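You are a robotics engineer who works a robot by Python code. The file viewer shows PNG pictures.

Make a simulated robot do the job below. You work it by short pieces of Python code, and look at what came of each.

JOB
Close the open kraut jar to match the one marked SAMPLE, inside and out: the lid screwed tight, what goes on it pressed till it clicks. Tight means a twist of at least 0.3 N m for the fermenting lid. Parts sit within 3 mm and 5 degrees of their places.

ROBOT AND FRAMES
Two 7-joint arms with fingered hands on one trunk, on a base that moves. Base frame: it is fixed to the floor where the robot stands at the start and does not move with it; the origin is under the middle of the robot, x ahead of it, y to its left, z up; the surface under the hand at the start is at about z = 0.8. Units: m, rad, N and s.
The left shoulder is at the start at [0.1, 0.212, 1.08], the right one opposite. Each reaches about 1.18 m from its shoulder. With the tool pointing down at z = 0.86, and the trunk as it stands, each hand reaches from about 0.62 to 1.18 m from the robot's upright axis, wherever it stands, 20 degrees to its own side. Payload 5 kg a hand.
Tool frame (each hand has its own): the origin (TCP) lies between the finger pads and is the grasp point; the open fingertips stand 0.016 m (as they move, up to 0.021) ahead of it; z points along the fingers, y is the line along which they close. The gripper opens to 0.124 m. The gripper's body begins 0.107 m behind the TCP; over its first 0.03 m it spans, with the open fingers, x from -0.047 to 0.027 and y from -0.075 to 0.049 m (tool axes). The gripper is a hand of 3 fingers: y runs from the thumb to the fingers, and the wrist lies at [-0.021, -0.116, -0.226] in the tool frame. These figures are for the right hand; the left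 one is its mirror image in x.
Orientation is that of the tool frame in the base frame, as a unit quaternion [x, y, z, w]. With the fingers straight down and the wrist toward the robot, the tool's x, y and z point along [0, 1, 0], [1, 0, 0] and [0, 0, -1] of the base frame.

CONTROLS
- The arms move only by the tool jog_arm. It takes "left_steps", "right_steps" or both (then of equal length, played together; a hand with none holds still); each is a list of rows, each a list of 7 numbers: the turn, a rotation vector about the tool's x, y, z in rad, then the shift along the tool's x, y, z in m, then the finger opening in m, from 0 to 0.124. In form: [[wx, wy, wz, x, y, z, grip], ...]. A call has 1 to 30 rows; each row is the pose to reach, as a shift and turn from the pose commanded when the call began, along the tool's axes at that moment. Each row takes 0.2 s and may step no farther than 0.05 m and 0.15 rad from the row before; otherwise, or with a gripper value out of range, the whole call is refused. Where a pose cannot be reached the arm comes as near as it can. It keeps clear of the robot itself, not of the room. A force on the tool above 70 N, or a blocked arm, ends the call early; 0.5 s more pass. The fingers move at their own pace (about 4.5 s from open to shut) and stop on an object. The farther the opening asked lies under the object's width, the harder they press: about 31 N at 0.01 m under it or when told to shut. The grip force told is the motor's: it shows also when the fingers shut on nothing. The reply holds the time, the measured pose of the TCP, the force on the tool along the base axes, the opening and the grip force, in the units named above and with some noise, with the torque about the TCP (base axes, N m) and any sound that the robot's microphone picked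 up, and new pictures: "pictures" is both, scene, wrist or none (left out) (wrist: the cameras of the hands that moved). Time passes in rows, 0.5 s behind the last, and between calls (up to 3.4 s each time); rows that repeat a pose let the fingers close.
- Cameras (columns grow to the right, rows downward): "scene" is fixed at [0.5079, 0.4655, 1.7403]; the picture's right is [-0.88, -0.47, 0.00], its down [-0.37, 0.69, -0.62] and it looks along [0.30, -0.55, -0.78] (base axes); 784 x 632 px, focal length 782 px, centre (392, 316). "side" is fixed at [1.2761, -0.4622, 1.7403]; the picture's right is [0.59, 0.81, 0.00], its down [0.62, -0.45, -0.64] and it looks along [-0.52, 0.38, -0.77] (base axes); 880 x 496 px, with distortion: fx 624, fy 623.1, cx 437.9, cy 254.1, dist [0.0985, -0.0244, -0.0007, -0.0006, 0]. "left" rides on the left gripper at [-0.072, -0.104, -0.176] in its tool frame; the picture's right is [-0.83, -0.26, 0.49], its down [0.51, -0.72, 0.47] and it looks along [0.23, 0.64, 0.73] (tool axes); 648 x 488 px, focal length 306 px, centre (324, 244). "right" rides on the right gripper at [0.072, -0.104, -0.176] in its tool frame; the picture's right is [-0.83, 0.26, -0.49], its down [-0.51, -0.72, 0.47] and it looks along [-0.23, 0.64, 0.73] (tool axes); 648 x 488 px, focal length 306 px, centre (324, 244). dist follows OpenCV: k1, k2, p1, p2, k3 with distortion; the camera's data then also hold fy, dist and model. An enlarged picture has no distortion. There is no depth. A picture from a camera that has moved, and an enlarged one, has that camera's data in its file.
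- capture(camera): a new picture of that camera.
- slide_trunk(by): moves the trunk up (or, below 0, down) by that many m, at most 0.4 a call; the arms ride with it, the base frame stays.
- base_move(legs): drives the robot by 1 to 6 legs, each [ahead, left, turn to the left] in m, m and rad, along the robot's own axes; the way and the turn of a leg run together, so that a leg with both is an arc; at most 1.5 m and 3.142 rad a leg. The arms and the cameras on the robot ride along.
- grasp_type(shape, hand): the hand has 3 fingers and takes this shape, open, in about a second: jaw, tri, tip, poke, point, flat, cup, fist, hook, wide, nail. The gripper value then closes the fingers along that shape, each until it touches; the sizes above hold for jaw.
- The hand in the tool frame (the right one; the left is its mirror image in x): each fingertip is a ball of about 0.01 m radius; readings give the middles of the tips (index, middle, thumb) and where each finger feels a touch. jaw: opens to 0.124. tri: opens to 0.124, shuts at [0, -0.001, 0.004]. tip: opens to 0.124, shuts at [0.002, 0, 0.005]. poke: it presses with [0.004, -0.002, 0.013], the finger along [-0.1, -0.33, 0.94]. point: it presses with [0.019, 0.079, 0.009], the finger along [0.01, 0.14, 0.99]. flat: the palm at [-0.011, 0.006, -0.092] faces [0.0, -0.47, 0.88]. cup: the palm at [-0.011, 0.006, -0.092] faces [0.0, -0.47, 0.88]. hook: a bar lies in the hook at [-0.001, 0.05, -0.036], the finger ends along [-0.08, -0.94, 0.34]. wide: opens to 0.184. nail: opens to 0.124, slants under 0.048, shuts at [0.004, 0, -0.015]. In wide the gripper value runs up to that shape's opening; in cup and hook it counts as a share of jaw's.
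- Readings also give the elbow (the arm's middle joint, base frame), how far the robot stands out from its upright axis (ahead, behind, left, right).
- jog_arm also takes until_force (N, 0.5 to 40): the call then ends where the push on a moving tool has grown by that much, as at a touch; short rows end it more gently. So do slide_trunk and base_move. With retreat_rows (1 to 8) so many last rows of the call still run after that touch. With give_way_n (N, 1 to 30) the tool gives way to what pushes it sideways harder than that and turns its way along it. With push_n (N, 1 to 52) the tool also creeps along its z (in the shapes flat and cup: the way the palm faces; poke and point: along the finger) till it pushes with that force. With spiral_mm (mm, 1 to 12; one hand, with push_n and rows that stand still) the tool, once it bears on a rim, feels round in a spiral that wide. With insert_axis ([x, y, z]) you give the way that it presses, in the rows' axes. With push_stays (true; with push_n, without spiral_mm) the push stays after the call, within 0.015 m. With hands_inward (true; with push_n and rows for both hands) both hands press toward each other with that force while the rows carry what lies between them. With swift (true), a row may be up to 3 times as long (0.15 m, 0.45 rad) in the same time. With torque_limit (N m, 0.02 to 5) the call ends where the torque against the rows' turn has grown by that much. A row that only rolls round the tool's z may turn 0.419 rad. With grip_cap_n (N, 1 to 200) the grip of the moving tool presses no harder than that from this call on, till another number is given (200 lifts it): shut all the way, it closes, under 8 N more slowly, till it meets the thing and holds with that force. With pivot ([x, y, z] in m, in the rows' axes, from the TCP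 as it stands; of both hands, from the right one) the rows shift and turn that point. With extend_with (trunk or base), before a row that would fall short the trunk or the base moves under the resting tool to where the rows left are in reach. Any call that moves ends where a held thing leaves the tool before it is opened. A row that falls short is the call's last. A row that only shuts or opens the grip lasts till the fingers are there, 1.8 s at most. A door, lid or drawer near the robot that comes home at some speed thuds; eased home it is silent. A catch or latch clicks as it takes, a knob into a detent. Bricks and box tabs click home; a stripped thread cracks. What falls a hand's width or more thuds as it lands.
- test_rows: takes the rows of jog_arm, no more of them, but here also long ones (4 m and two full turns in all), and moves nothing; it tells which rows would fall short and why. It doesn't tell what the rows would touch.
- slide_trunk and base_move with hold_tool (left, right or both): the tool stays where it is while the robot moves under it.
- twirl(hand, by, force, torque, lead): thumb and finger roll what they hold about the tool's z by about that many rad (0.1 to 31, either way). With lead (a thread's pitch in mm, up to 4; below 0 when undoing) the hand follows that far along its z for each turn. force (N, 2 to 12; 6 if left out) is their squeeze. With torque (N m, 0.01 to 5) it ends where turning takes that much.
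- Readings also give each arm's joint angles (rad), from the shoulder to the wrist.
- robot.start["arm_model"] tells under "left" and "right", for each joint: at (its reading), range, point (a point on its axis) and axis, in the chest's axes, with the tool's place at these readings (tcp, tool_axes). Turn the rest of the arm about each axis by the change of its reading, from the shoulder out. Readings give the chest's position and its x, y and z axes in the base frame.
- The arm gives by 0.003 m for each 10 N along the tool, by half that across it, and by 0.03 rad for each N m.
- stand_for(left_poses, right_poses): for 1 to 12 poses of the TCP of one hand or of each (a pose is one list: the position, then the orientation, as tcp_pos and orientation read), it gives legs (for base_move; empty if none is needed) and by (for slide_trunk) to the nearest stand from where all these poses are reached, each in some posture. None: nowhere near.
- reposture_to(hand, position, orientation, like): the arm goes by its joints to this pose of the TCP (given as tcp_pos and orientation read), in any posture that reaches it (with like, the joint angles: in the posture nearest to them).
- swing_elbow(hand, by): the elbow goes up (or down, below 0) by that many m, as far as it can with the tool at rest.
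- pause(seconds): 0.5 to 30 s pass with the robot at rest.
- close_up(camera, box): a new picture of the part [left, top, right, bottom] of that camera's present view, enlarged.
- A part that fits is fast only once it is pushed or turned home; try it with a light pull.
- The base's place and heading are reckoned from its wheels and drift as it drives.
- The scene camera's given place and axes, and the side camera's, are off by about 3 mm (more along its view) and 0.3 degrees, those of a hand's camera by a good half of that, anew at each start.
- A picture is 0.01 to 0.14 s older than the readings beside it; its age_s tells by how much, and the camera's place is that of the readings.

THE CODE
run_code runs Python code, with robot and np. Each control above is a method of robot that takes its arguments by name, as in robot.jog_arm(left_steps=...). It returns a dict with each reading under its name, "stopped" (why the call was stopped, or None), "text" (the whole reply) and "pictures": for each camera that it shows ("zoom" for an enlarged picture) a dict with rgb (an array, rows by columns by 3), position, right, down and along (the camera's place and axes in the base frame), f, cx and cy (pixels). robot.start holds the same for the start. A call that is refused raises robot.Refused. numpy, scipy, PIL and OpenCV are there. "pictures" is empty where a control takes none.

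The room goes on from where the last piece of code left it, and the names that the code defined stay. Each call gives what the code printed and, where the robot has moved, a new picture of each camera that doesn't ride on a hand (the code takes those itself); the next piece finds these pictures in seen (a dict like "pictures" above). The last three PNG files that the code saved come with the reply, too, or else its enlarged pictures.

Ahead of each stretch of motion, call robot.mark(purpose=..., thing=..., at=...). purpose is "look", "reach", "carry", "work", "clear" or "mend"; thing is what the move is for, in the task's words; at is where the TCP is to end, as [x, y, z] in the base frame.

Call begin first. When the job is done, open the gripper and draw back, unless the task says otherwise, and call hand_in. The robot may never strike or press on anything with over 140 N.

Request:
begin()

```text
The code runs in /workdir/runs/start0.
time_s: 0.0
left_tcp_pos: [0.6638, 0.2782, 1.0696]
left_orientation: [0.707, 0.707, 0.0, 0.0]
left_wrist_force: [-0.4, 0.7, -0.3]
left_torque: [-0.01, -0.02, -0.02]
left_gripper_width: 0.1236
left_grasp_force: 0.0
left_shape: jaw
left_fingertips: [[-0.0088, 0.0717, 0.0045], [0.0157, 0.0711, 0.0049], [0.0006, -0.0719, 0.0016]]
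left_joint angles: [1.765, 0.864, -0.436, 2.142, 1.1, -2.011, 0.787]
left_elbow: [0.4065, 0.5638, 0.9729]
right_tcp_pos: [0.6575, -0.2198, 1.07]
right_orientation: [0.707, 0.707, 0.0, -0.001]
right_wrist_force: [0.1, 0.8, 0.5]
right_torque: [0.0, 0.01, -0.01]
right_gripper_width: 0.1233
right_grasp_force: 0.1
right_shape: jaw
right_fingertips: [[0.0092, 0.0707, 0.0044], [-0.0158, 0.0721, 0.0055], [0.0004, -0.0722, 0.0025]]
right_joint angles: [1.944, 0.887, -0.695, 2.175, -1.97, 1.929, -2.171]
right_elbow: [0.419, -0.5685, 1.0241]
trunk travel left (down, up): [-0.269, 0.295]
robot x, y, heading: [0.0008, -0.0019, -0.0]
stands out: [0.76, 0.298, 0.662, 0.662]
chest position: [0.0844, -0.0002, 1.0929]
chest axes: [[0.8043, 0.0, -0.5942], [0.0, 1.0, 0.0], [0.5942, 0.0, 0.8043]]
at 0 s; pictures: scene, side
```

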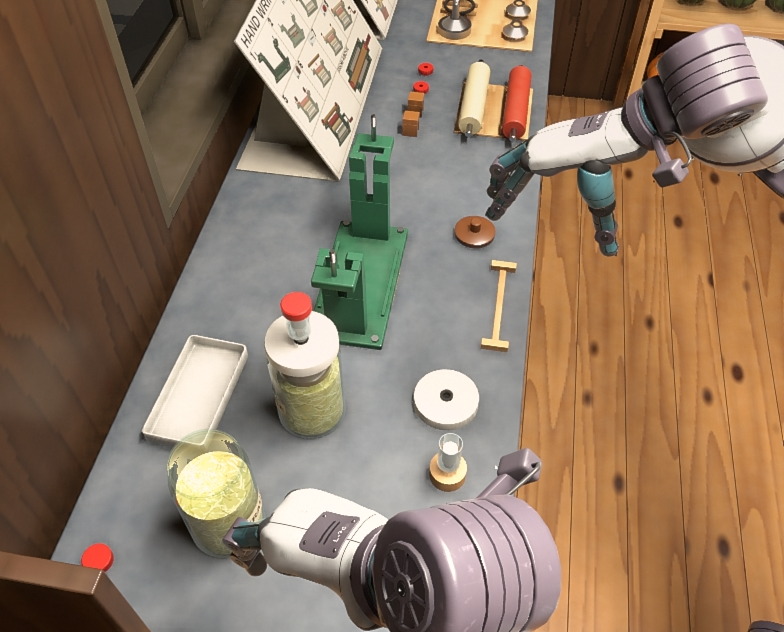

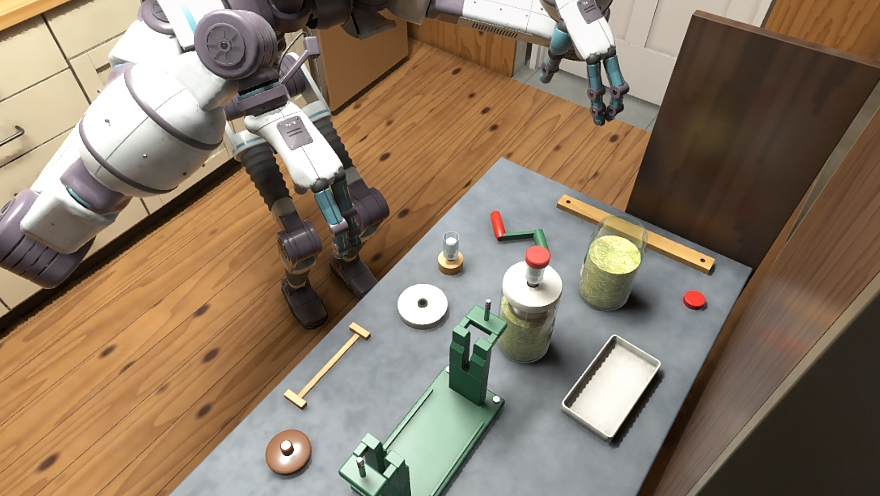

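```python
from PIL import Image
import cv2
print(robot.start.keys())
def zoom(cam, box, name):
    r = robot.close_up(camera=cam, box=box)
    p = r['pictures']['zoom']
    Image.fromarray(p['rgb']).save(name)
    return p
z1 = zoom('scene',[240,270,380,450],'z1.png')
z2 = zoom('side',[470,230,600,380],'z2.png')
z3 = zoom('side',[560,190,720,330],'z3.png')
print({k:v for k,v in z1.items() if k!='rgb'}, z1['rgb'].shape)
print(robot.start['arm_model'])
```

```text
dict_keys(['stopped', 'text', 'time_s', 'left_tcp_pos', 'left_orientation', 'left_wrist_force', 'left_torque', 'left_gripper_width', 'left_grasp_force', 'left_shape', 'left_fingertips', 'left_joint angles', 'left_elbow', 'right_tcp_pos', 'right_orientation', 'right_wrist_force', 'right_torque', 'right_gripper_width', 'right_grasp_force', 'right_shape', 'right_fingertips', 'right_joint angles', 'right_elbow', 'trunk travel left (down, up)', 'robot x, y, heading', 'stands out', 'chest position', 'chest axes', 'pictures', 'arm_model'])
{'position': array([0.5079, 0.4655, 1.7403]), 'right': array([-0.8806, -0.4739,  0.    ]), 'down': array([-0.3702,  0.6879, -0.6243]), 'along': array([ 0.2958, -0.5497, -0.7812]), 'f': 2746.4, 'cx': 679.9, 'cy': 161.5, 'age_s': 0.028} (632, 784, 3)
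{'left': {'at': [1.7647, 0.86324, -0.43633, 2.14065, 1.09903, -2.0101, 0.78749], 'range': [[-1.15192, 2.96706], [-0.40143, 2.56563], [-2.56563, 2.56563], [0.03491, 2.51327], [-2.86234, 2.86234], [-2.00713, 2.00713], [-3.00197, 3.00197]], 'point': [[0.02, 0.1279, 0.0], [0.02, 0.2117, 0.0], [0.1115, 0.3208, 0.018], [0.3301, 0.5654, 0.0941], [0.3202, 0.4925, 0.2199], [0.2524, 0.2999, 0.4401], [0.3052, 0.2999, 0.4245]], 'axis': [[0.0, -1.0, 0.0], [-0.1927, 0.0, 0.9813], [-0.6378, -0.76, -0.1252], [0.7573, -0.5891, -0.2819], [0.2258, 0.6413, -0.7333], [-0.2017, -0.7057, -0.6792], [-0.9586, 0.0, 0.2847]], 'slides': [False, False, False, False, False, False, False], 'tcp': [0.4796, 0.2786, 0.3276], 'tool_axes': [[-0.0001, 1.0, -0.0001], [0.8043, 0.0001, 0.5943], [0.5943, 0.0, -0.8043]]}, 'right': {'at': [1.94482, 0.88645, -0.69429, 2.17503, -1.96995, 1.92894, -2.17102], 'range': [[-1.15192, 2.96706], [-0.40143, 2.56563], [-2.56563, 2.56563], [0.03491, 2.51327], [-2.86234, 2.86234], [-2.00713, 2.00713], [-3.00197, 3.00197]], 'point': [[0.02, -0.128, 0.0], [0.02, -0.2117, 0.0], [0.1045, -0.3229, 0.0332], [0.308, -0.5679, 0.1427], [0.3028, -0.4733, 0.2535], [0.2471, -0.2412, 0.4357], [0.2998, -0.2412, 0.4201]], 'axis': [[0.0, -1.0, 0.0], [0.3654, 0.0, -0.9308], [0.5885, -0.7748, 0.231], [-0.7881, -0.4859, 0.3779], [-0.1857, 0.773, 0.6066], [-0.2344, 0.5647, -0.7913], [0.9588, -0.0001, -0.2841]], 'slides': [False, False, False, False, False, False, False], 'tcp': [0.4743, -0.2199, 0.3233], 'tool_axes': [[0.0001, 1.0, -0.0002], [0.8039, 0.0001, 0.5947], [0.5947, -0.0002, -0.8039]]}}
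at 0 s; pictures: z1.png, z2.png, z3.png
```

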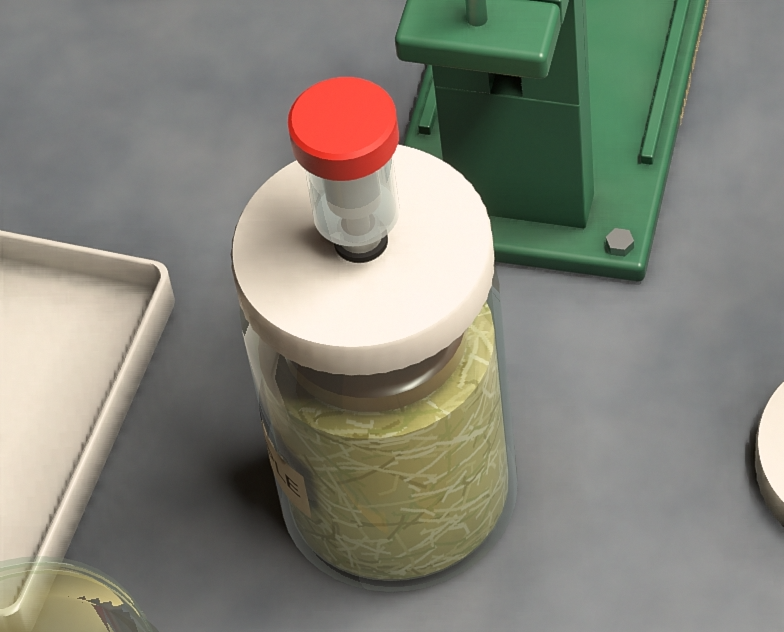

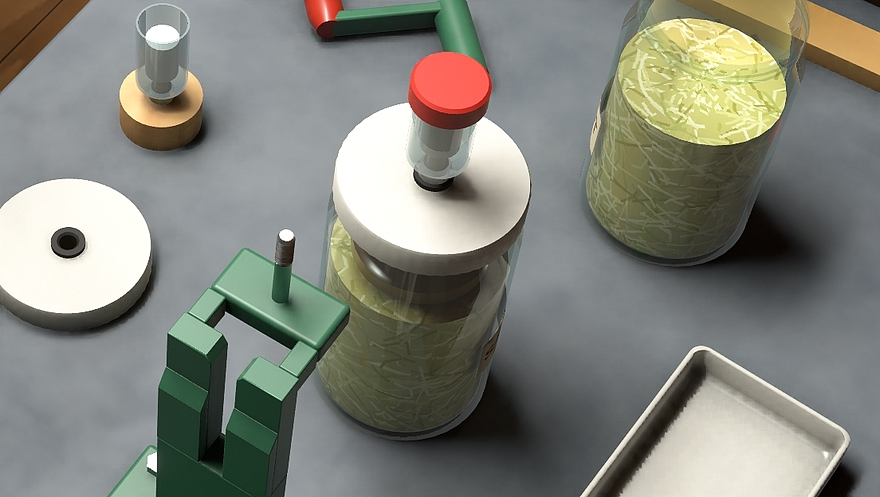

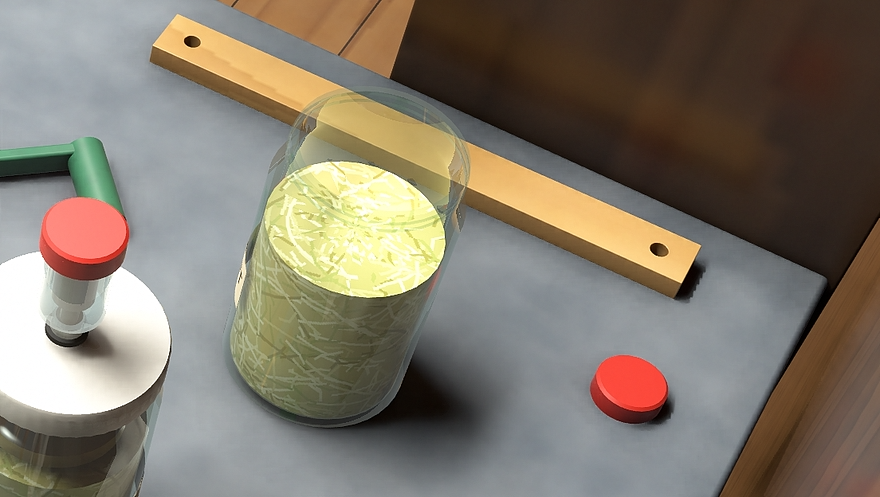

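```python
z4 = zoom('scene',[400,355,500,500],'z4.png')
z5 = zoom('scene',[435,195,525,270],'z5.png')
z6 = zoom('scene',[140,410,290,580],'z6.png')
```

```text
at 0 s; pictures: z4.png, z5.png, z6.png
```

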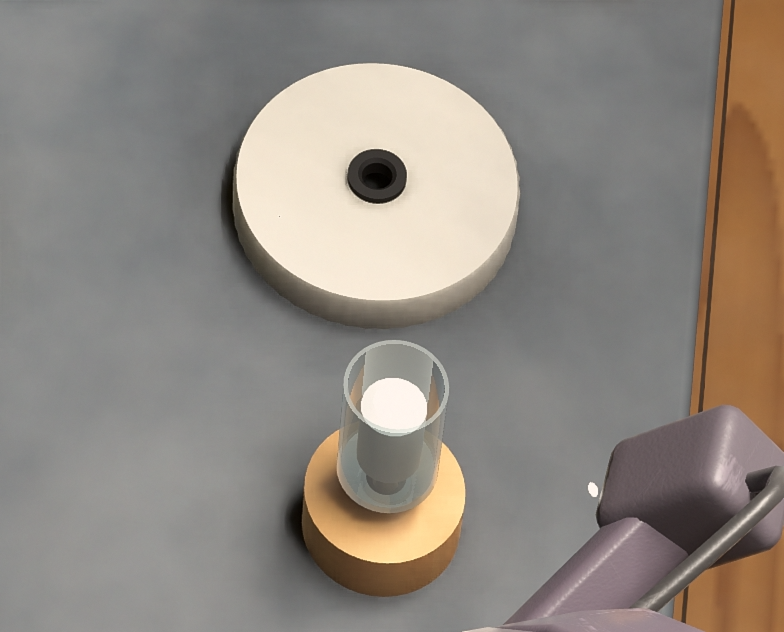

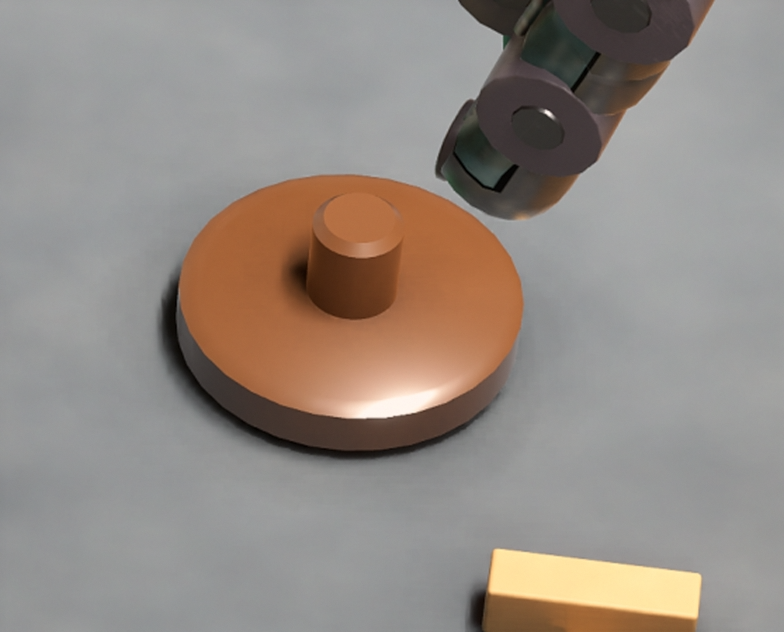

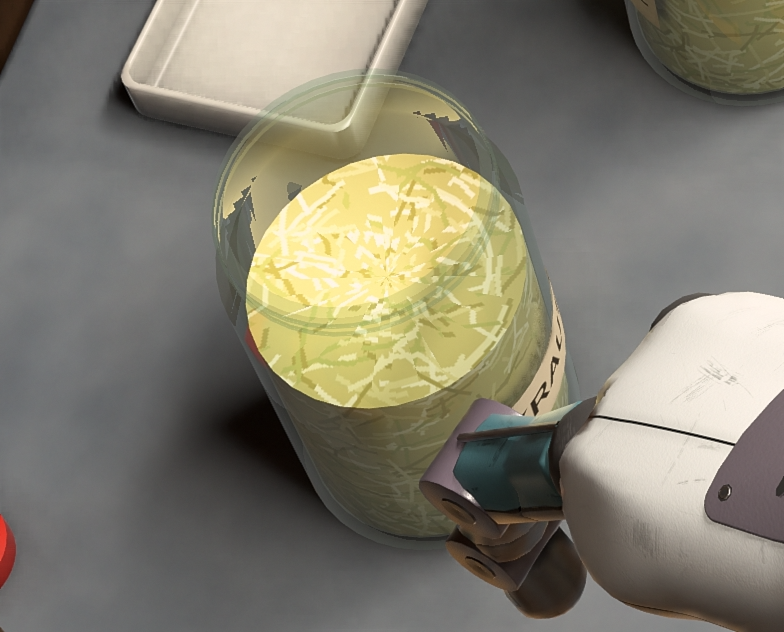

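```python
z7 = zoom('side',[370,220,500,340],'z7.png')
z8 = zoom('side',[240,415,340,490],'z8.png')
z9 = zoom('side',[480,235,590,325],'z9.png')
```

```text
at 0 s; pictures: z7.png, z8.png, z9.png
```

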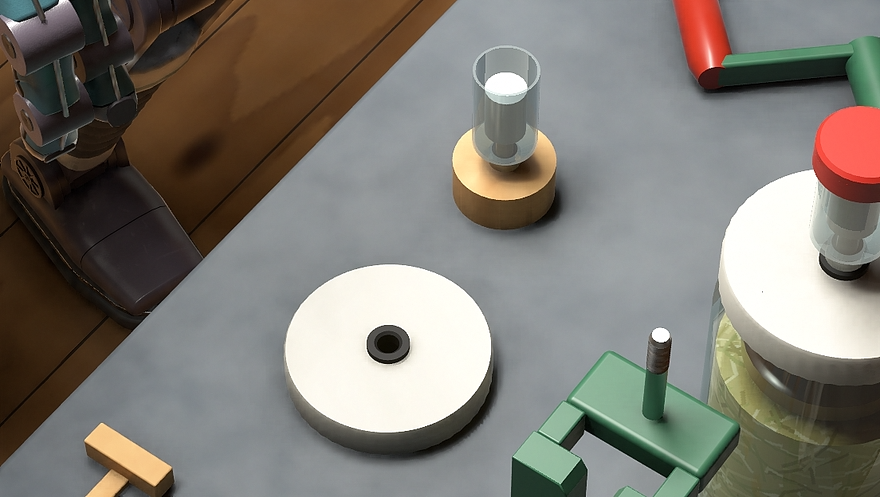

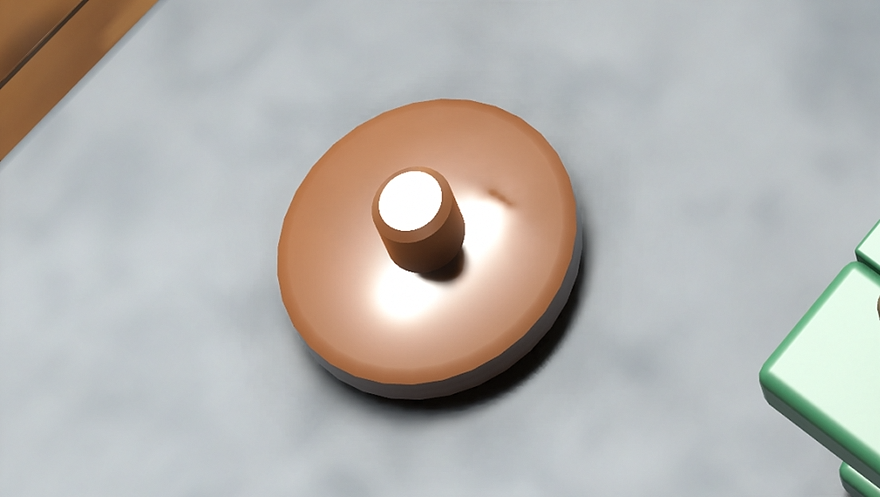

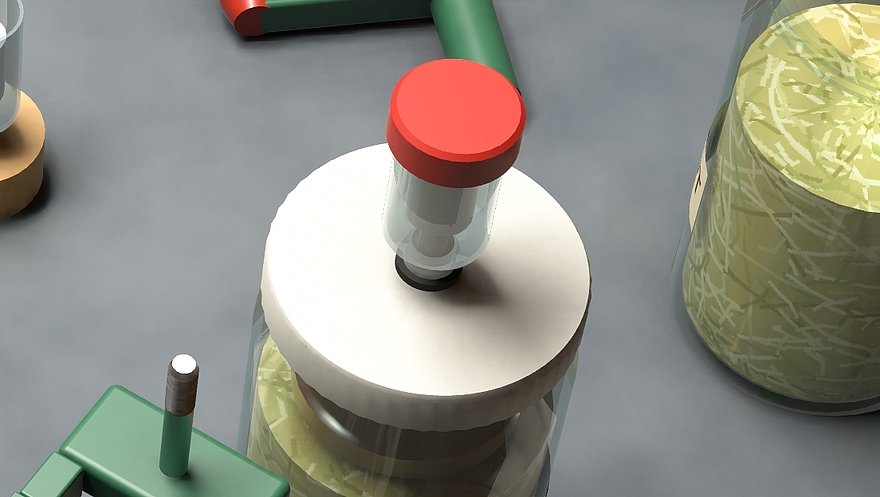

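```python
def cap(cam,name):
    r = robot.capture(camera=cam)
    p = r['pictures'][cam]
    Image.fromarray(p['rgb']).save(name)
    return p
l0=cap('left','l0.png'); r0=cap('right','r0.png')
for c in ['scene','side']:
    print({k:v for k,v in robot.start['pictures'][c].items() if k!='rgb'})
print({k:v for k,v in l0.items() if k!='rgb'})
```

```text
{'position': array([0.5079, 0.4655, 1.7403]), 'right': array([-0.8806, -0.4739,  0.    ]), 'down': array([-0.3702,  0.6879, -0.6243]), 'along': array([ 0.2958, -0.5497, -0.7812]), 'f': 782.2, 'cx': 392.0, 'cy': 316.0, 'age_s': 0.028}
{'position': array([ 1.2761, -0.4622,  1.7403]), 'right': array([0.5892, 0.808 , 0.    ]), 'down': array([ 0.6193, -0.4516, -0.6422]), 'along': array([-0.5189,  0.3784, -0.7665]), 'f': 624.0, 'cx': 437.9, 'cy': 254.1, 'fy': 623.1, 'dist': array([ 0.0985, -0.0244, -0.0007, -0.0006,  0.    ]), 'model': 'radial', 'age_s': 0.033}
{'position': array([0.5612, 0.2052, 1.2472]), 'right': array([-0.2612, -0.8297, -0.4935]), 'down': array([-0.7219,  0.5072, -0.4708]), 'along': array([ 0.6409,  0.2333, -0.7313]), 'f': 306.5, 'cx': 324.0, 'cy': 244.0, 'age_s': 0.044}
at 0 s; pictures: l0.png, r0.png
```

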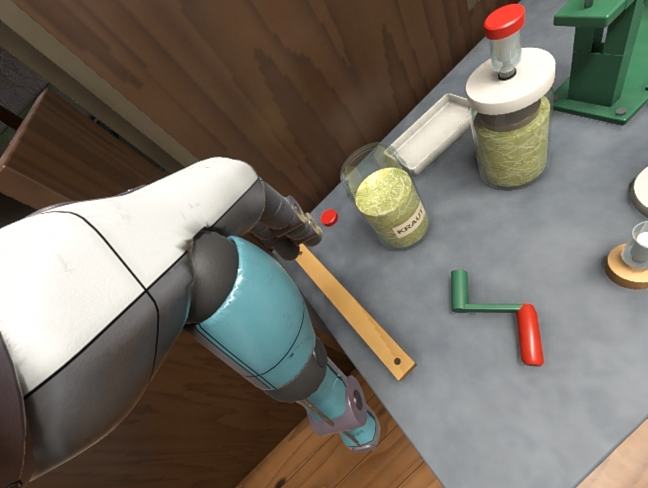

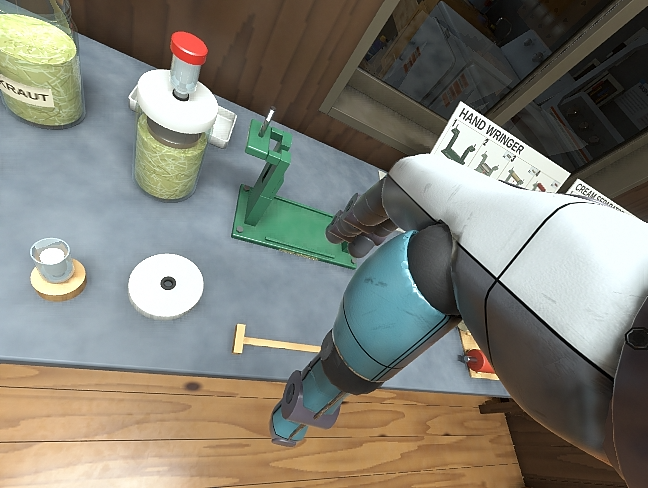

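```python
from scipy.spatial.transform import Rotation as Rot
from scipy.optimize import least_squares
np.set_printoptions(precision=4, suppress=True, linewidth=150)
def ray(p,u,v):
    d = p['along'] + p['right']*(u-p['cx'])/p['f'] + p['down']*(v-p['cy'])/p.get('fy',p['f'])
    return np.array(p['position']), d/np.linalg.norm(d)
def proj(p,X):
    X=np.atleast_2d(X)-p['position']
    z=X@p['along']
    return np.stack([p['cx']+p['f']*(X@p['right'])/z, p['cy']+p.get('fy',p['f'])*(X@p['down'])/z],1)
def tri(*obs):
    A=np.zeros((3,3)); b=np.zeros(3); R=[]
    for p,u,v in obs:
        o,d=ray(p,u,v); M=np.eye(3)-np.outer(d,d); A+=M; b+=M@o; R.append((o,M))
    X=np.linalg.solve(A,b)
    return X,[round(float(np.linalg.norm(M@(X-o))),4) for o,M in R]
def onz(p,u,v,z):
    o,d=ray(p,u,v); return o+d*(z-o[2])/d[2]
print('lid grommet',tri((z4,377,174),(z7,388,342)))
print('airlock rim',tri((z4,396,387),(z7,507,70)))
print('airlock white',tri((z4,394,406),(z7,506,87)))
print('weight knob',tri((z5,358,217),(z8,410,200)))
print('sample cap',tri((z1,343,119),(z9,457,106)))
print('sample cap',tri((z1,343,119),(z2,451,82)))
print('sample grommet',tri((z1,361,240),(z9,428,263)))
print('kraut top',tri((z6,388,280),(z3,356,228)))
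print('jar rim',tri((z6,354,200),(z3,380,153)))
z10=zoom('scene',[60,525,140,590],'z10.png')
z11=zoom('left',[450,0,590,200],'z11.png')
z12=zoom('right',[100,20,260,210],'z12.png')
```

```text
lid grommet (array([ 0.7248, -0.0963,  0.8149]), [0.0013, 0.0013])
airlock rim (array([0.6735, 0.0058, 0.8801]), [0.0014, 0.0014])
airlock white (array([0.6735, 0.0056, 0.8687]), [0.0014, 0.0014])
weight knob (array([ 0.8265, -0.4175,  0.8297]), [0.0008, 0.0008])
sample cap (array([0.8838, 0.0056, 1.0331]), [0.0006, 0.0006])
sample cap (array([0.8843, 0.0053, 1.0325]), [0.0009, 0.0009])
sample grommet (array([0.8844, 0.0051, 0.965 ]), [0.0007, 0.0007])
kraut top (array([0.8896, 0.1987, 0.9027]), [0.0016, 0.0016])
jar rim (array([0.8892, 0.1993, 0.957 ]), [0.0011, 0.0011])
at 0 s; pictures: z10.png, z11.png, z12.png
```

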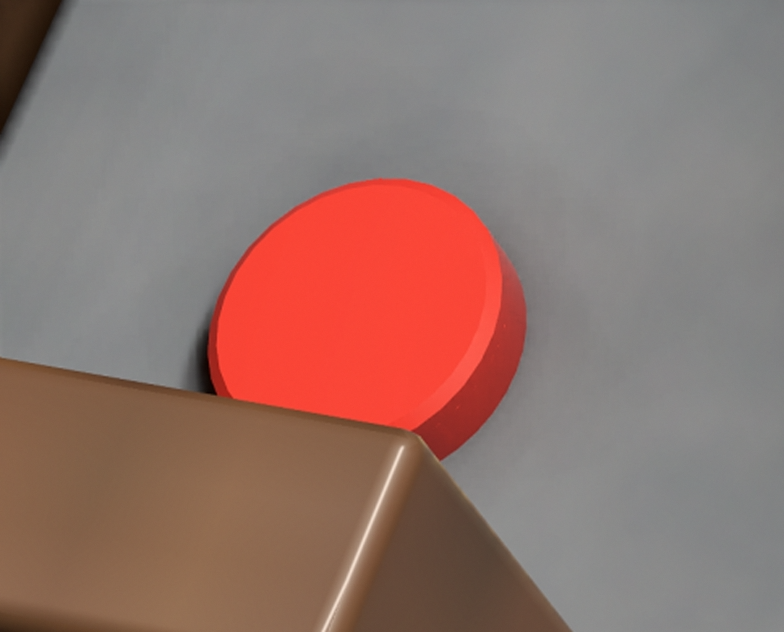

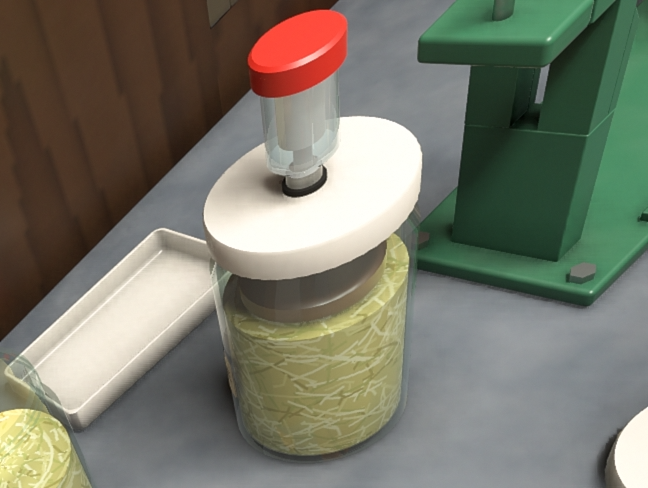

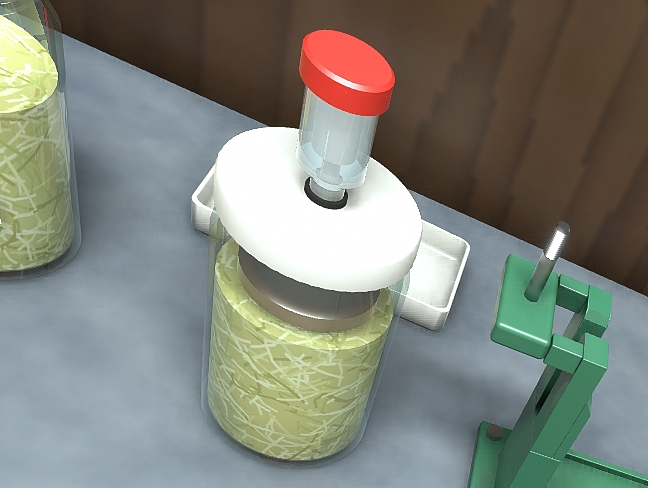

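```python
z13=zoom('left',[305,130,455,260],'z13.png')
z14=zoom('right',[15,215,215,335],'z14.png')
z15=zoom('side',[570,205,670,320],'z15.png')
```

```text
at 0 s; pictures: z13.png, z14.png, z15.png
```

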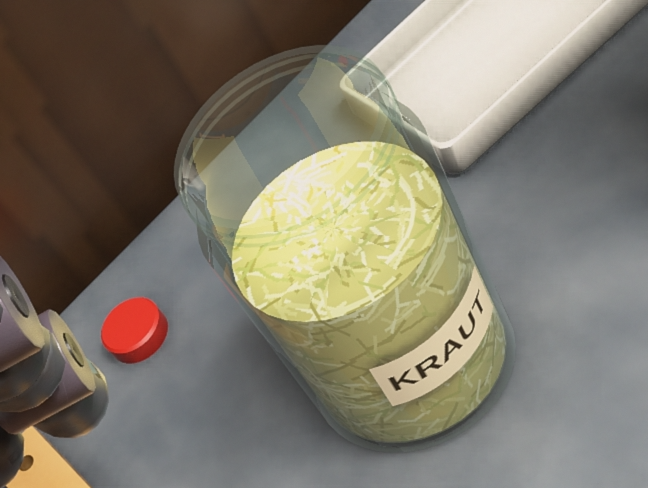

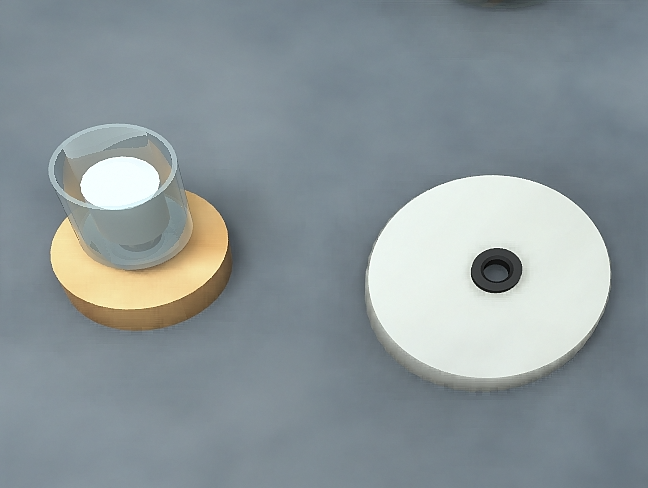

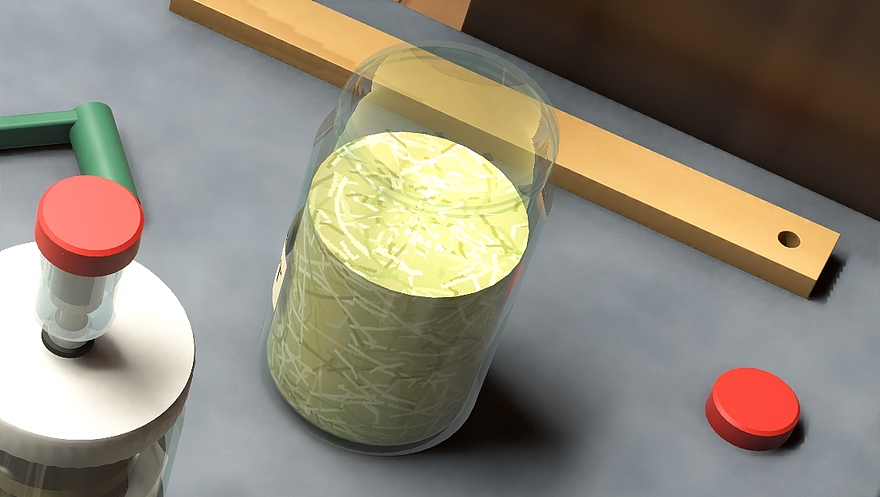

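```python
from scipy.ndimage import map_coordinates, gaussian_filter
z16=zoom('right',[0,0,110,140],'z16.png')
def circ(c,r,n=72,a0=0,a1=2*np.pi):
    a=np.linspace(a0,a1,n,endpoint=False)
    return np.stack([c[0]+r*np.cos(a),c[1]+r*np.sin(a),np.full(n,c[2])],1)
def ell_init(p,pts,z):
    P=np.array([onz(p,u,v,z) for u,v in pts])[:,:2]
    A=np.c_[2*P,np.ones(len(P))]; s=np.linalg.lstsq(A,(P**2).sum(1),rcond=None)[0]
    return np.array([s[0],s[1],z]), np.sqrt(s[2]+s[0]**2+s[1]**2)
def edges(p,c,r,w=4,n=90):
    img=gaussian_filter(p['rgb'].astype(float),(0.8,0.8,0))
    U=proj(p,circ(c,r,n)); T=np.roll(U,-1,0)-np.roll(U,1,0); N=np.c_[T[:,1],-T[:,0]]; N/=np.linalg.norm(N,axis=1)[:,None]
    s=np.arange(-w,w+.01,0.25); out=[]
    for u,nn in zip(U,N):
        q=u+s[:,None]*nn
        if q.min()<1 or q[:,0].max()>img.shape[1]-2 or q[:,1].max()>img.shape[0]-2: continue
        v=np.stack([map_coordinates(img[...,k],[q[:,1]-.5,q[:,0]-.5],order=1) for k in range(3)],1)
        g=np.linalg.norm(np.gradient(v,axis=0),axis=1); g=gaussian_filter(g,2)
        i=g.argmax()
        if 0<i<len(s)-1 and g[i]>1.0: out.append(q[i])
    return np.array(out)
def refine(p,pts,z,w=4):
    c,r=ell_init(p,pts,z)
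    for it in range(3):
        E=edges(p,c,r,w if it==0 else 2.5)
        P=np.array([onz(p,u,v,z) for u,v in E])[:,:2]
        sc=np.linalg.norm(c-p['position'])/p['f']
        f=least_squares(lambda x:(np.linalg.norm(P-x[:2],axis=1)-x[2])/sc,[c[0],c[1],r],loss='cauchy',f_scale=0.5,x_scale=0.001)
        c=np.array([f.x[0],f.x[1],z]); r=f.x[2]
    k=np.abs(f.fun)<1.0
    return c,r,E[k]
obs={
 'lid':(0.813,[('scene',z4,[(236,180),(372,63),(518,183),(380,300)]),('side',z7,[(286,348),(390,264),(492,348),(388,433)]),('right',z14,[(368,277),(492,175),(610,272),(486,378)])]),
 'kraut':(0.902,[('scene',z6,[(246,295),(408,154),(530,265),(365,408),(290,197)]),('side',z15,[(309,200),(400,131),(529,228),(440,297),(350,267)]),('left',z13,[(232,260),(372,142),(442,200),(305,322),(280,177)])]),
 'slid':(0.963,[('scene',z1,[(233,252),(493,235),(355,346),(430,155),(280,176)]),('side',z9,[(265,255),(590,280),(440,396),(330,162),(540,187)]),('left',z11,[(204,215),(255,251),(421,155),(370,117),(350,225)]),('right',z12,[(217,165),(270,127),(421,225),(360,265),(270,228)])]),
 'white':(0.868,[('scene',z4,[(361,405),(394,378),(427,405),(372,385)]),('side',z7,[(485,87),(506,72),(527,88),(506,104)]),('right',z14,[(80,186),(123,157),(160,180),(116,210)])]),
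 'arim':(0.880,[('scene',z4,[(344,386),(395,340),(449,388),(396,435)]),('side',z7,[(473,70),(505,46),(541,72),(507,97)]),('right',z14,[(49,170),(118,124),(178,162),(108,210)])]),
 'stand':(0.822,[('scene',z4,[(304,490),(465,495),(385,563),(330,437)]),('side',z7,[(453,162),(556,166),(505,201),(468,134)]),('right',z14,[(51,255),(228,238),(130,309),(195,194)])]),
 'weight':(0.812,[('scene',z5,[(179,290),(345,175),(522,300),(355,418)]),('side',z8,[(278,265),(448,99),(577,215),(408,384)])]),
 'cap':(0.811,[('scene',z10,[(217,335),(385,185),(488,285),(400,415),(270,230)]),('side',z15,[(713,392),(748,368),(797,403),(762,430)])]),
 'scap':(1.033,[('scene',z1,[(292,120),(345,77),(395,115),(342,159)]),('side',z9,[(396,100),(452,60),(519,110),(462,154)])]),
}
EP={}
for k,(z,l) in obs.items():
    EP[k]=[]
    for cam,p,pts in l:
        c,r,E=refine(p,pts,z); EP[k].append((cam,p,E,c,r)); print(k,cam,c,round(r,4),len(E))
```

```text
lid scene [ 0.7235 -0.0967  0.813 ] 0.0452 89
lid side [ 0.7267 -0.0961  0.813 ] 0.0451 90
lid right [ 0.7279 -0.0961  0.813 ] 0.0454 90
kraut scene [0.8895 0.197  0.902 ] 0.0437 85
kraut side [0.8899 0.1999 0.902 ] 0.0436 86
kraut left [0.8937 0.1996 0.902 ] 0.0442 82
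slid scene [0.8842 0.0039 0.963 ] 0.0454 66
slid side [0.8846 0.0064 0.963 ] 0.0452 71
slid left [0.888  0.0043 0.963 ] 0.0459 65
slid right [0.8909 0.0077 0.963 ] 0.0462 49
white scene [0.6725 0.0045 0.868 ] 0.0095 85
white side [0.6749 0.0063 0.868 ] 0.0095 90
white right [0.6765 0.0069 0.868 ] 0.0096 86
arim scene [0.6726 0.0044 0.88  ] 0.0151 82
arim side [0.6755 0.006  0.88  ] 0.0143 63
arim right [0.6766 0.0069 0.88  ] 0.0152 90
stand scene [0.6715 0.0066 0.822 ] 0.024 76
stand side [0.6776 0.0042 0.822 ] 0.0239 76
stand right [0.6753 0.0051 0.822 ] 0.024 70
weight scene [ 0.8244 -0.4149  0.812 ] 0.0339 88
weight side [ 0.8291 -0.4172  0.812 ] 0.0338 90
cap scene [0.9996 0.3144 0.811 ] 0.0164 53
cap side [1.0054 0.3106 0.811 ] 0.0179 87
scap scene [0.8838 0.0049 1.033 ] 0.018 86
scap side [0.8845 0.0065 1.033 ] 0.0166 74
at 0 s; pictures: z16.png
```

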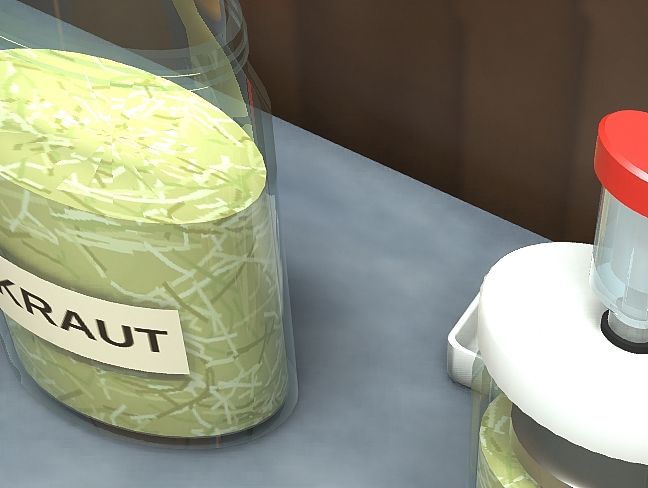

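```python
c,r,E=refine(z16,[(20,48),(150,80),(266,175),(195,223),(50,200)],0.902); print(c,r,len(E))
EP['kraut']=EP['kraut'][:3]+[('right',z16,E,c,r)]
CAMS=['scene','side','left','right']
def corr(p,d):
    # d: 6 numbers in the camera's own axes
    B=np.stack([p['right'],p['down'],p['along']],1)
    u,_,vt=np.linalg.svd(B); B=u@vt
    B2=B@Rot.from_rotvec(d[3:6]).as_matrix()
    q=dict(p); q['position']=p['position']+B@d[:3]; q['right'],q['down'],q['along']=B2.T
    return q
def onz_many(p,E,z):
    d=p['along'][None]+np.outer((E[:,0]-p['cx'])/p['f'],p['right'])+np.outer((E[:,1]-p['cy'])/p['f'],p['down'])
    return p['position']+d*((z-p['position'][2])/d[:,2])[:,None]
def bundle(EP,freeR=('arim','cap','scap')):
    keys=list(EP)
    x0=np.r_[np.zeros(24),np.concatenate([np.r_[EP[k][0][3],EP[k][0][4]] for k in keys])]
    def res(x):
        D={c:x[6*i:6*i+6] for i,c in enumerate(CAMS)}; out=[]
        for c in CAMS:
            s=np.array([.002,.002,.004,.0035,.0035,.0035]) if c in('scene','side') else np.array([.0012,.0012,.002,.0025,.0025,.0025])
            out.append(D[c]/s)
        for j,k in enumerate(keys):
            cc=x[24+4*j:28+4*j]
            for cam,p,E,_,_ in EP[k]:
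                P=onz_many(corr(p,D[cam]),E,cc[2])
                e=np.linalg.norm(P[:,:2]-cc[:2],axis=1)-cc[3]
                if k in freeR:
                    out.append([e.mean()/0.002]); e=e-e.mean()
                out.append(e/0.0002/np.sqrt(len(E)/2))
        return np.concatenate(out)
    f=least_squares(res,x0,x_scale=0.001)
    cov=np.linalg.inv(f.jac.T@f.jac); sd=np.sqrt(np.diag(cov))
    D={c:f.x[6*i:6*i+6] for i,c in enumerate(CAMS)}
    O={k:f.x[24+4*j:28+4*j] for j,k in enumerate(keys)}
    print('cost',f.cost)
    for c in CAMS: print(c,D[c])
    for j,k in enumerate(keys): print(k,O[k],sd[24+4*j:28+4*j])
    return D,O
D,O=bundle(EP)
```

```text
[0.8962 0.2028 0.902 ] 0.04404247330545275 63
cost 11.134778746463862
scene [-0.0004  0.0009  0.      0.0017 -0.001   0.0023]
side [ 0.0009 -0.0006 -0.0013  0.0024 -0.0011 -0.0008]
left [ 0.0001 -0.0009  0.0003  0.0005  0.0012 -0.0007]
right [-0.0004  0.0008 -0.0008 -0.0005 -0.0028  0.0012]
lid [ 0.7249 -0.0951  0.8157  0.0451] [0.0012 0.0011 0.0018 0.0002]
kraut [0.8892 0.1986 0.9077 0.0435] [0.0014 0.0011 0.0016 0.0001]
slid [0.884  0.0062 0.9676 0.0452] [0.0013 0.001  0.0014 0.0001]
white [0.6736 0.0066 0.8718 0.0095] [0.0012 0.001  0.0017 0.0001]
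arim [0.6739 0.0065 0.8833 0.0148] [0.0011 0.001  0.0017 0.0012]
stand [0.6736 0.0066 0.8218 0.024 ] [0.0012 0.001  0.0019 0.0001]
weight [ 0.8264 -0.4161  0.8114  0.034 ] [0.0015 0.0016 0.002  0.0001]
cap [1.0024 0.3141 0.8111 0.0172] [0.0017 0.0014 0.0018 0.0014]
scap [0.8837 0.0068 1.0365 0.0173] [0.0013 0.0009 0.0013 0.0014]
at 0 s; pictures: none, as the robot has not moved
```

```python
def overlay(p,cam,circs,name=None,pts=[],scale=1):
    q=corr(p,D[cam]); im=np.ascontiguousarray(p['rgb'].copy())
    if scale!=1: im=cv2.resize(im,None,fx=scale,fy=scale,interpolation=cv2.INTER_CUBIC)
    cols=[(0,0,255),(255,0,255),(0,200,255),(0,255,0),(255,128,0),(0,0,0)]
    for i,(c,r) in enumerate(circs):
        U=proj(q,circ(c,r,60))*scale-.5
        for u in U: cv2.circle(im,(int(round(u[0]*16)),int(round(u[1]*16))),12,cols[i%6],-1,cv2.LINE_AA,4)
    for X in pts:
        u=proj(q,X)[0]*scale-.5; cv2.drawMarker(im,(int(round(u[0])),int(round(u[1]))),(0,255,0),cv2.MARKER_CROSS,9,1)
    if name: Image.fromarray(im).save(name)
    return im
def at(o,z): return np.array([o[0],o[1],z])
J=O['kraut']; W=O['weight']; L=O['lid']; A=O['stand']; C=O['cap']; S=O['slid']
jc=[(at(J,.9645),.0415),(at(J,.9645),.038),(at(J,.803),.047),(at(J,.935),.047)]
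a=overlay(z6,'scene',jc); b=overlay(z13,'left',jc); c=overlay(z15,'side',jc)
def hs(*ims):
    h=max(i.shape[0] for i in ims)
    return np.concatenate([np.pad(i,((0,h-i.shape[0]),(0,0),(0,0))) for i in ims],1)
Image.fromarray(hs(a[:,180:620],b[:,150:540],c[:,230:600])).save('o1.png')
wc=[(at(W,.8114),.034),(at(W,.800),.034),(at(W,.832),.007),(at(W,.830),.009),(at(W,.815),.009)]
Image.fromarray(hs(overlay(z5,'scene',wc)[:,130:580],overlay(z8,'side',wc)[:,230:640])).save('o2.png')
lc=[(at(L,.8157),.0451),(at(L,.80),.046),(at(A,.8),.024),(at(A,.8833),.015),(at(A,.835),.015)]
Image.fromarray(hs(overlay(z4,'scene',lc)[:,180:580],overlay(z7,'side',lc)[:,230:640],overlay(z14,'right',lc))).save('o3.png')
```

```text
at 0 s; pictures: o1.png, o2.png, o3.png
```

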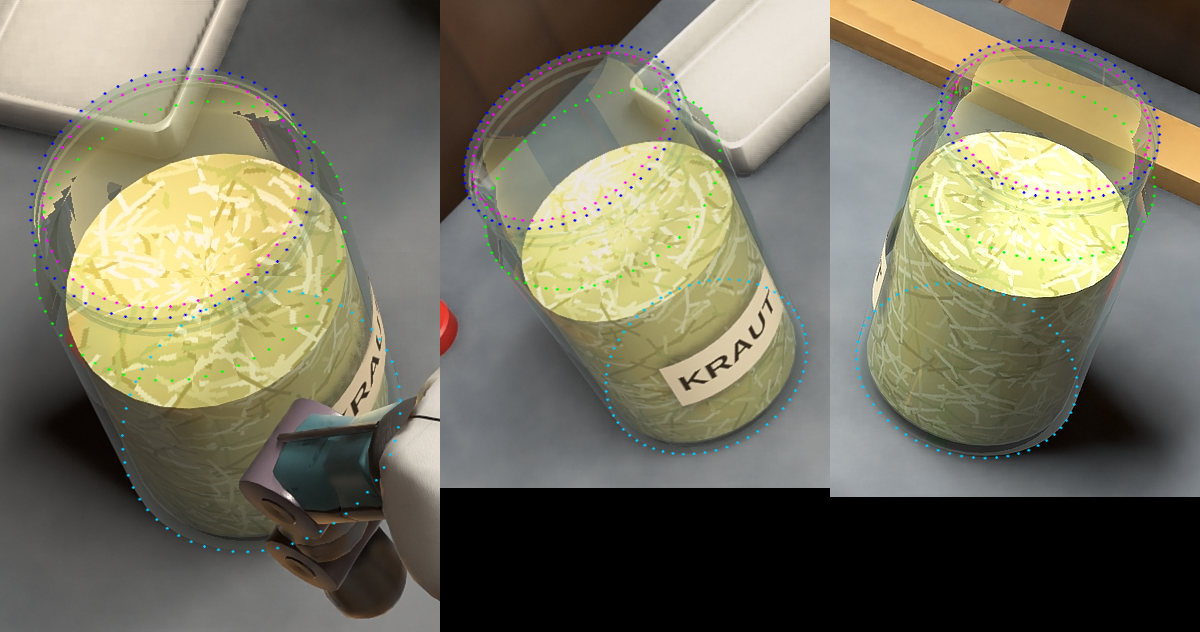

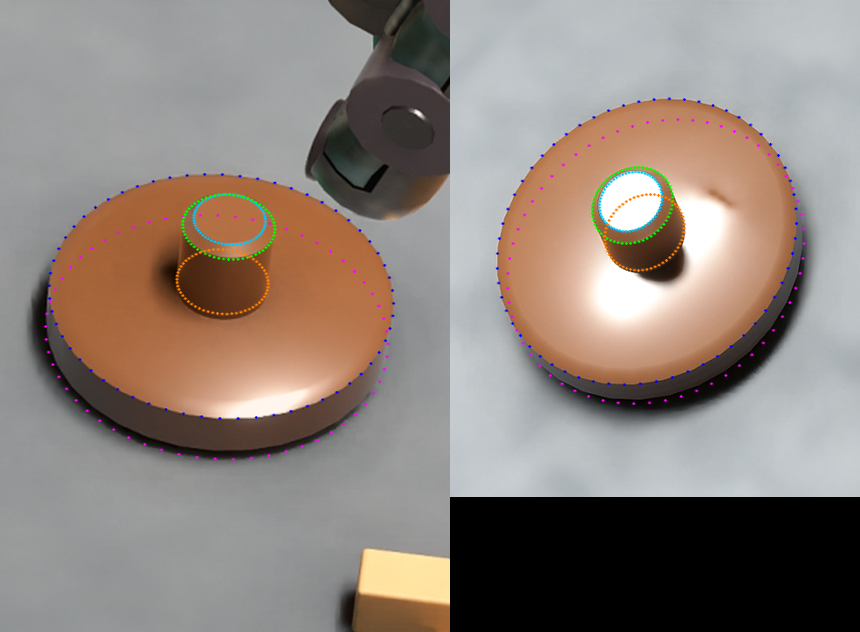

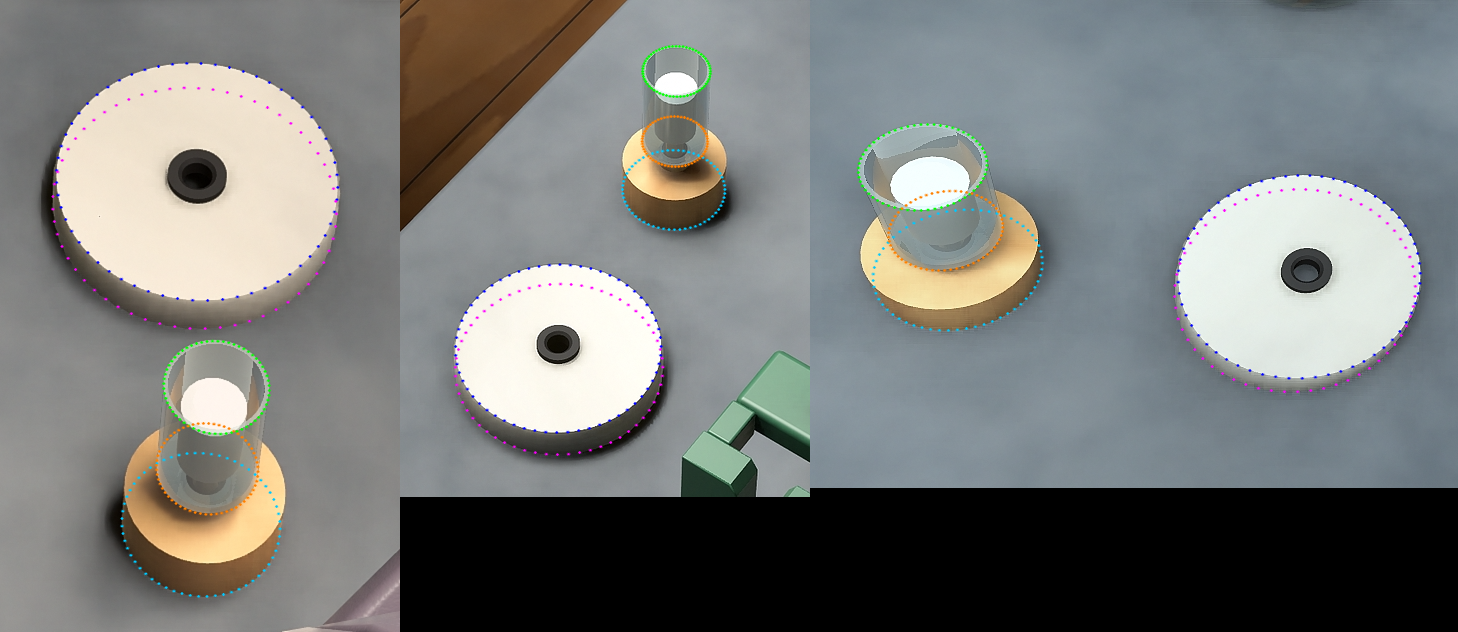

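```python
h1=zoom('scene',[470,90,670,270],'h1.png')
h2=zoom('side',[520,0,660,135],'h2.png')
h3=zoom('side',[230,80,420,280],'h3.png')
sc=corr(robot.start['pictures']['scene'],D['scene']); sd0=robot.start['pictures']['side']; sd=corr(sd0,D['side'])
def und(u,v):
    K=np.array([[sd0['f'],0,sd0['cx']],[0,sd0['fy'],sd0['cy']],[0,0,1]])
    return cv2.undistortPoints(np.array([[[u,v]]],float),K,sd0['dist'],P=K)[0,0]
for n,(u,v,z) in dict(tab_corner=(503,157,.8),tab_back=(751,269,.8),tab_back2=(640,490,.8),panel_foot=(628,207,.8),bar0=(560,198,.815),bar1=(713,263,.815),crank_red=(495,214,.815),crank_r2=(502,238,.815),crank_g=(540,233,.815),tab_front=(172,494,.8)).items():
    print(n,onz(sd,*und(u,v),z))
print('panel top corner',tri((sc,103,572),(sd,*und(696,13))))
print('wringer pin L',tri((sc,333,253),(sd,*und(488,301))))
print('wringer pin R',tri((sc,374,116),(sd,*und(360,459))))
print('wringer base corner',onz(sc,408,229,.81),onz(sc,382,345,.81))
```

```text
tab_corner [0.4897 0.2924 0.8   ]
tab_back [1.0144 0.4618 0.8   ]
tab_back2 [ 1.1784 -0.0225  0.8   ]
panel_foot [0.765  0.4007 0.8   ]
bar0 [0.6718 0.2936 0.815 ]
bar1 [0.969  0.4034 0.815 ]
crank_red [0.6276 0.1548 0.815 ]
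crank_r2 [0.6867 0.1242 0.815 ]
crank_g [0.721  0.1938 0.815 ]
tab_front [ 0.7781 -0.5787  0.8   ]
panel top corner (array([0.7702, 0.3898, 1.2305]), [0.0025, 0.0025])
wringer pin L (array([ 0.8969, -0.0975,  1.0183]), [0.0, 0.0])
wringer pin R (array([ 0.9859, -0.3638,  1.0199]), [0.0004, 0.0004])
wringer base corner [ 0.9269 -0.3666  0.81  ] [ 0.8493 -0.1342  0.81  ]
at 0 s; pictures: h1.png, h2.png, h3.png
```

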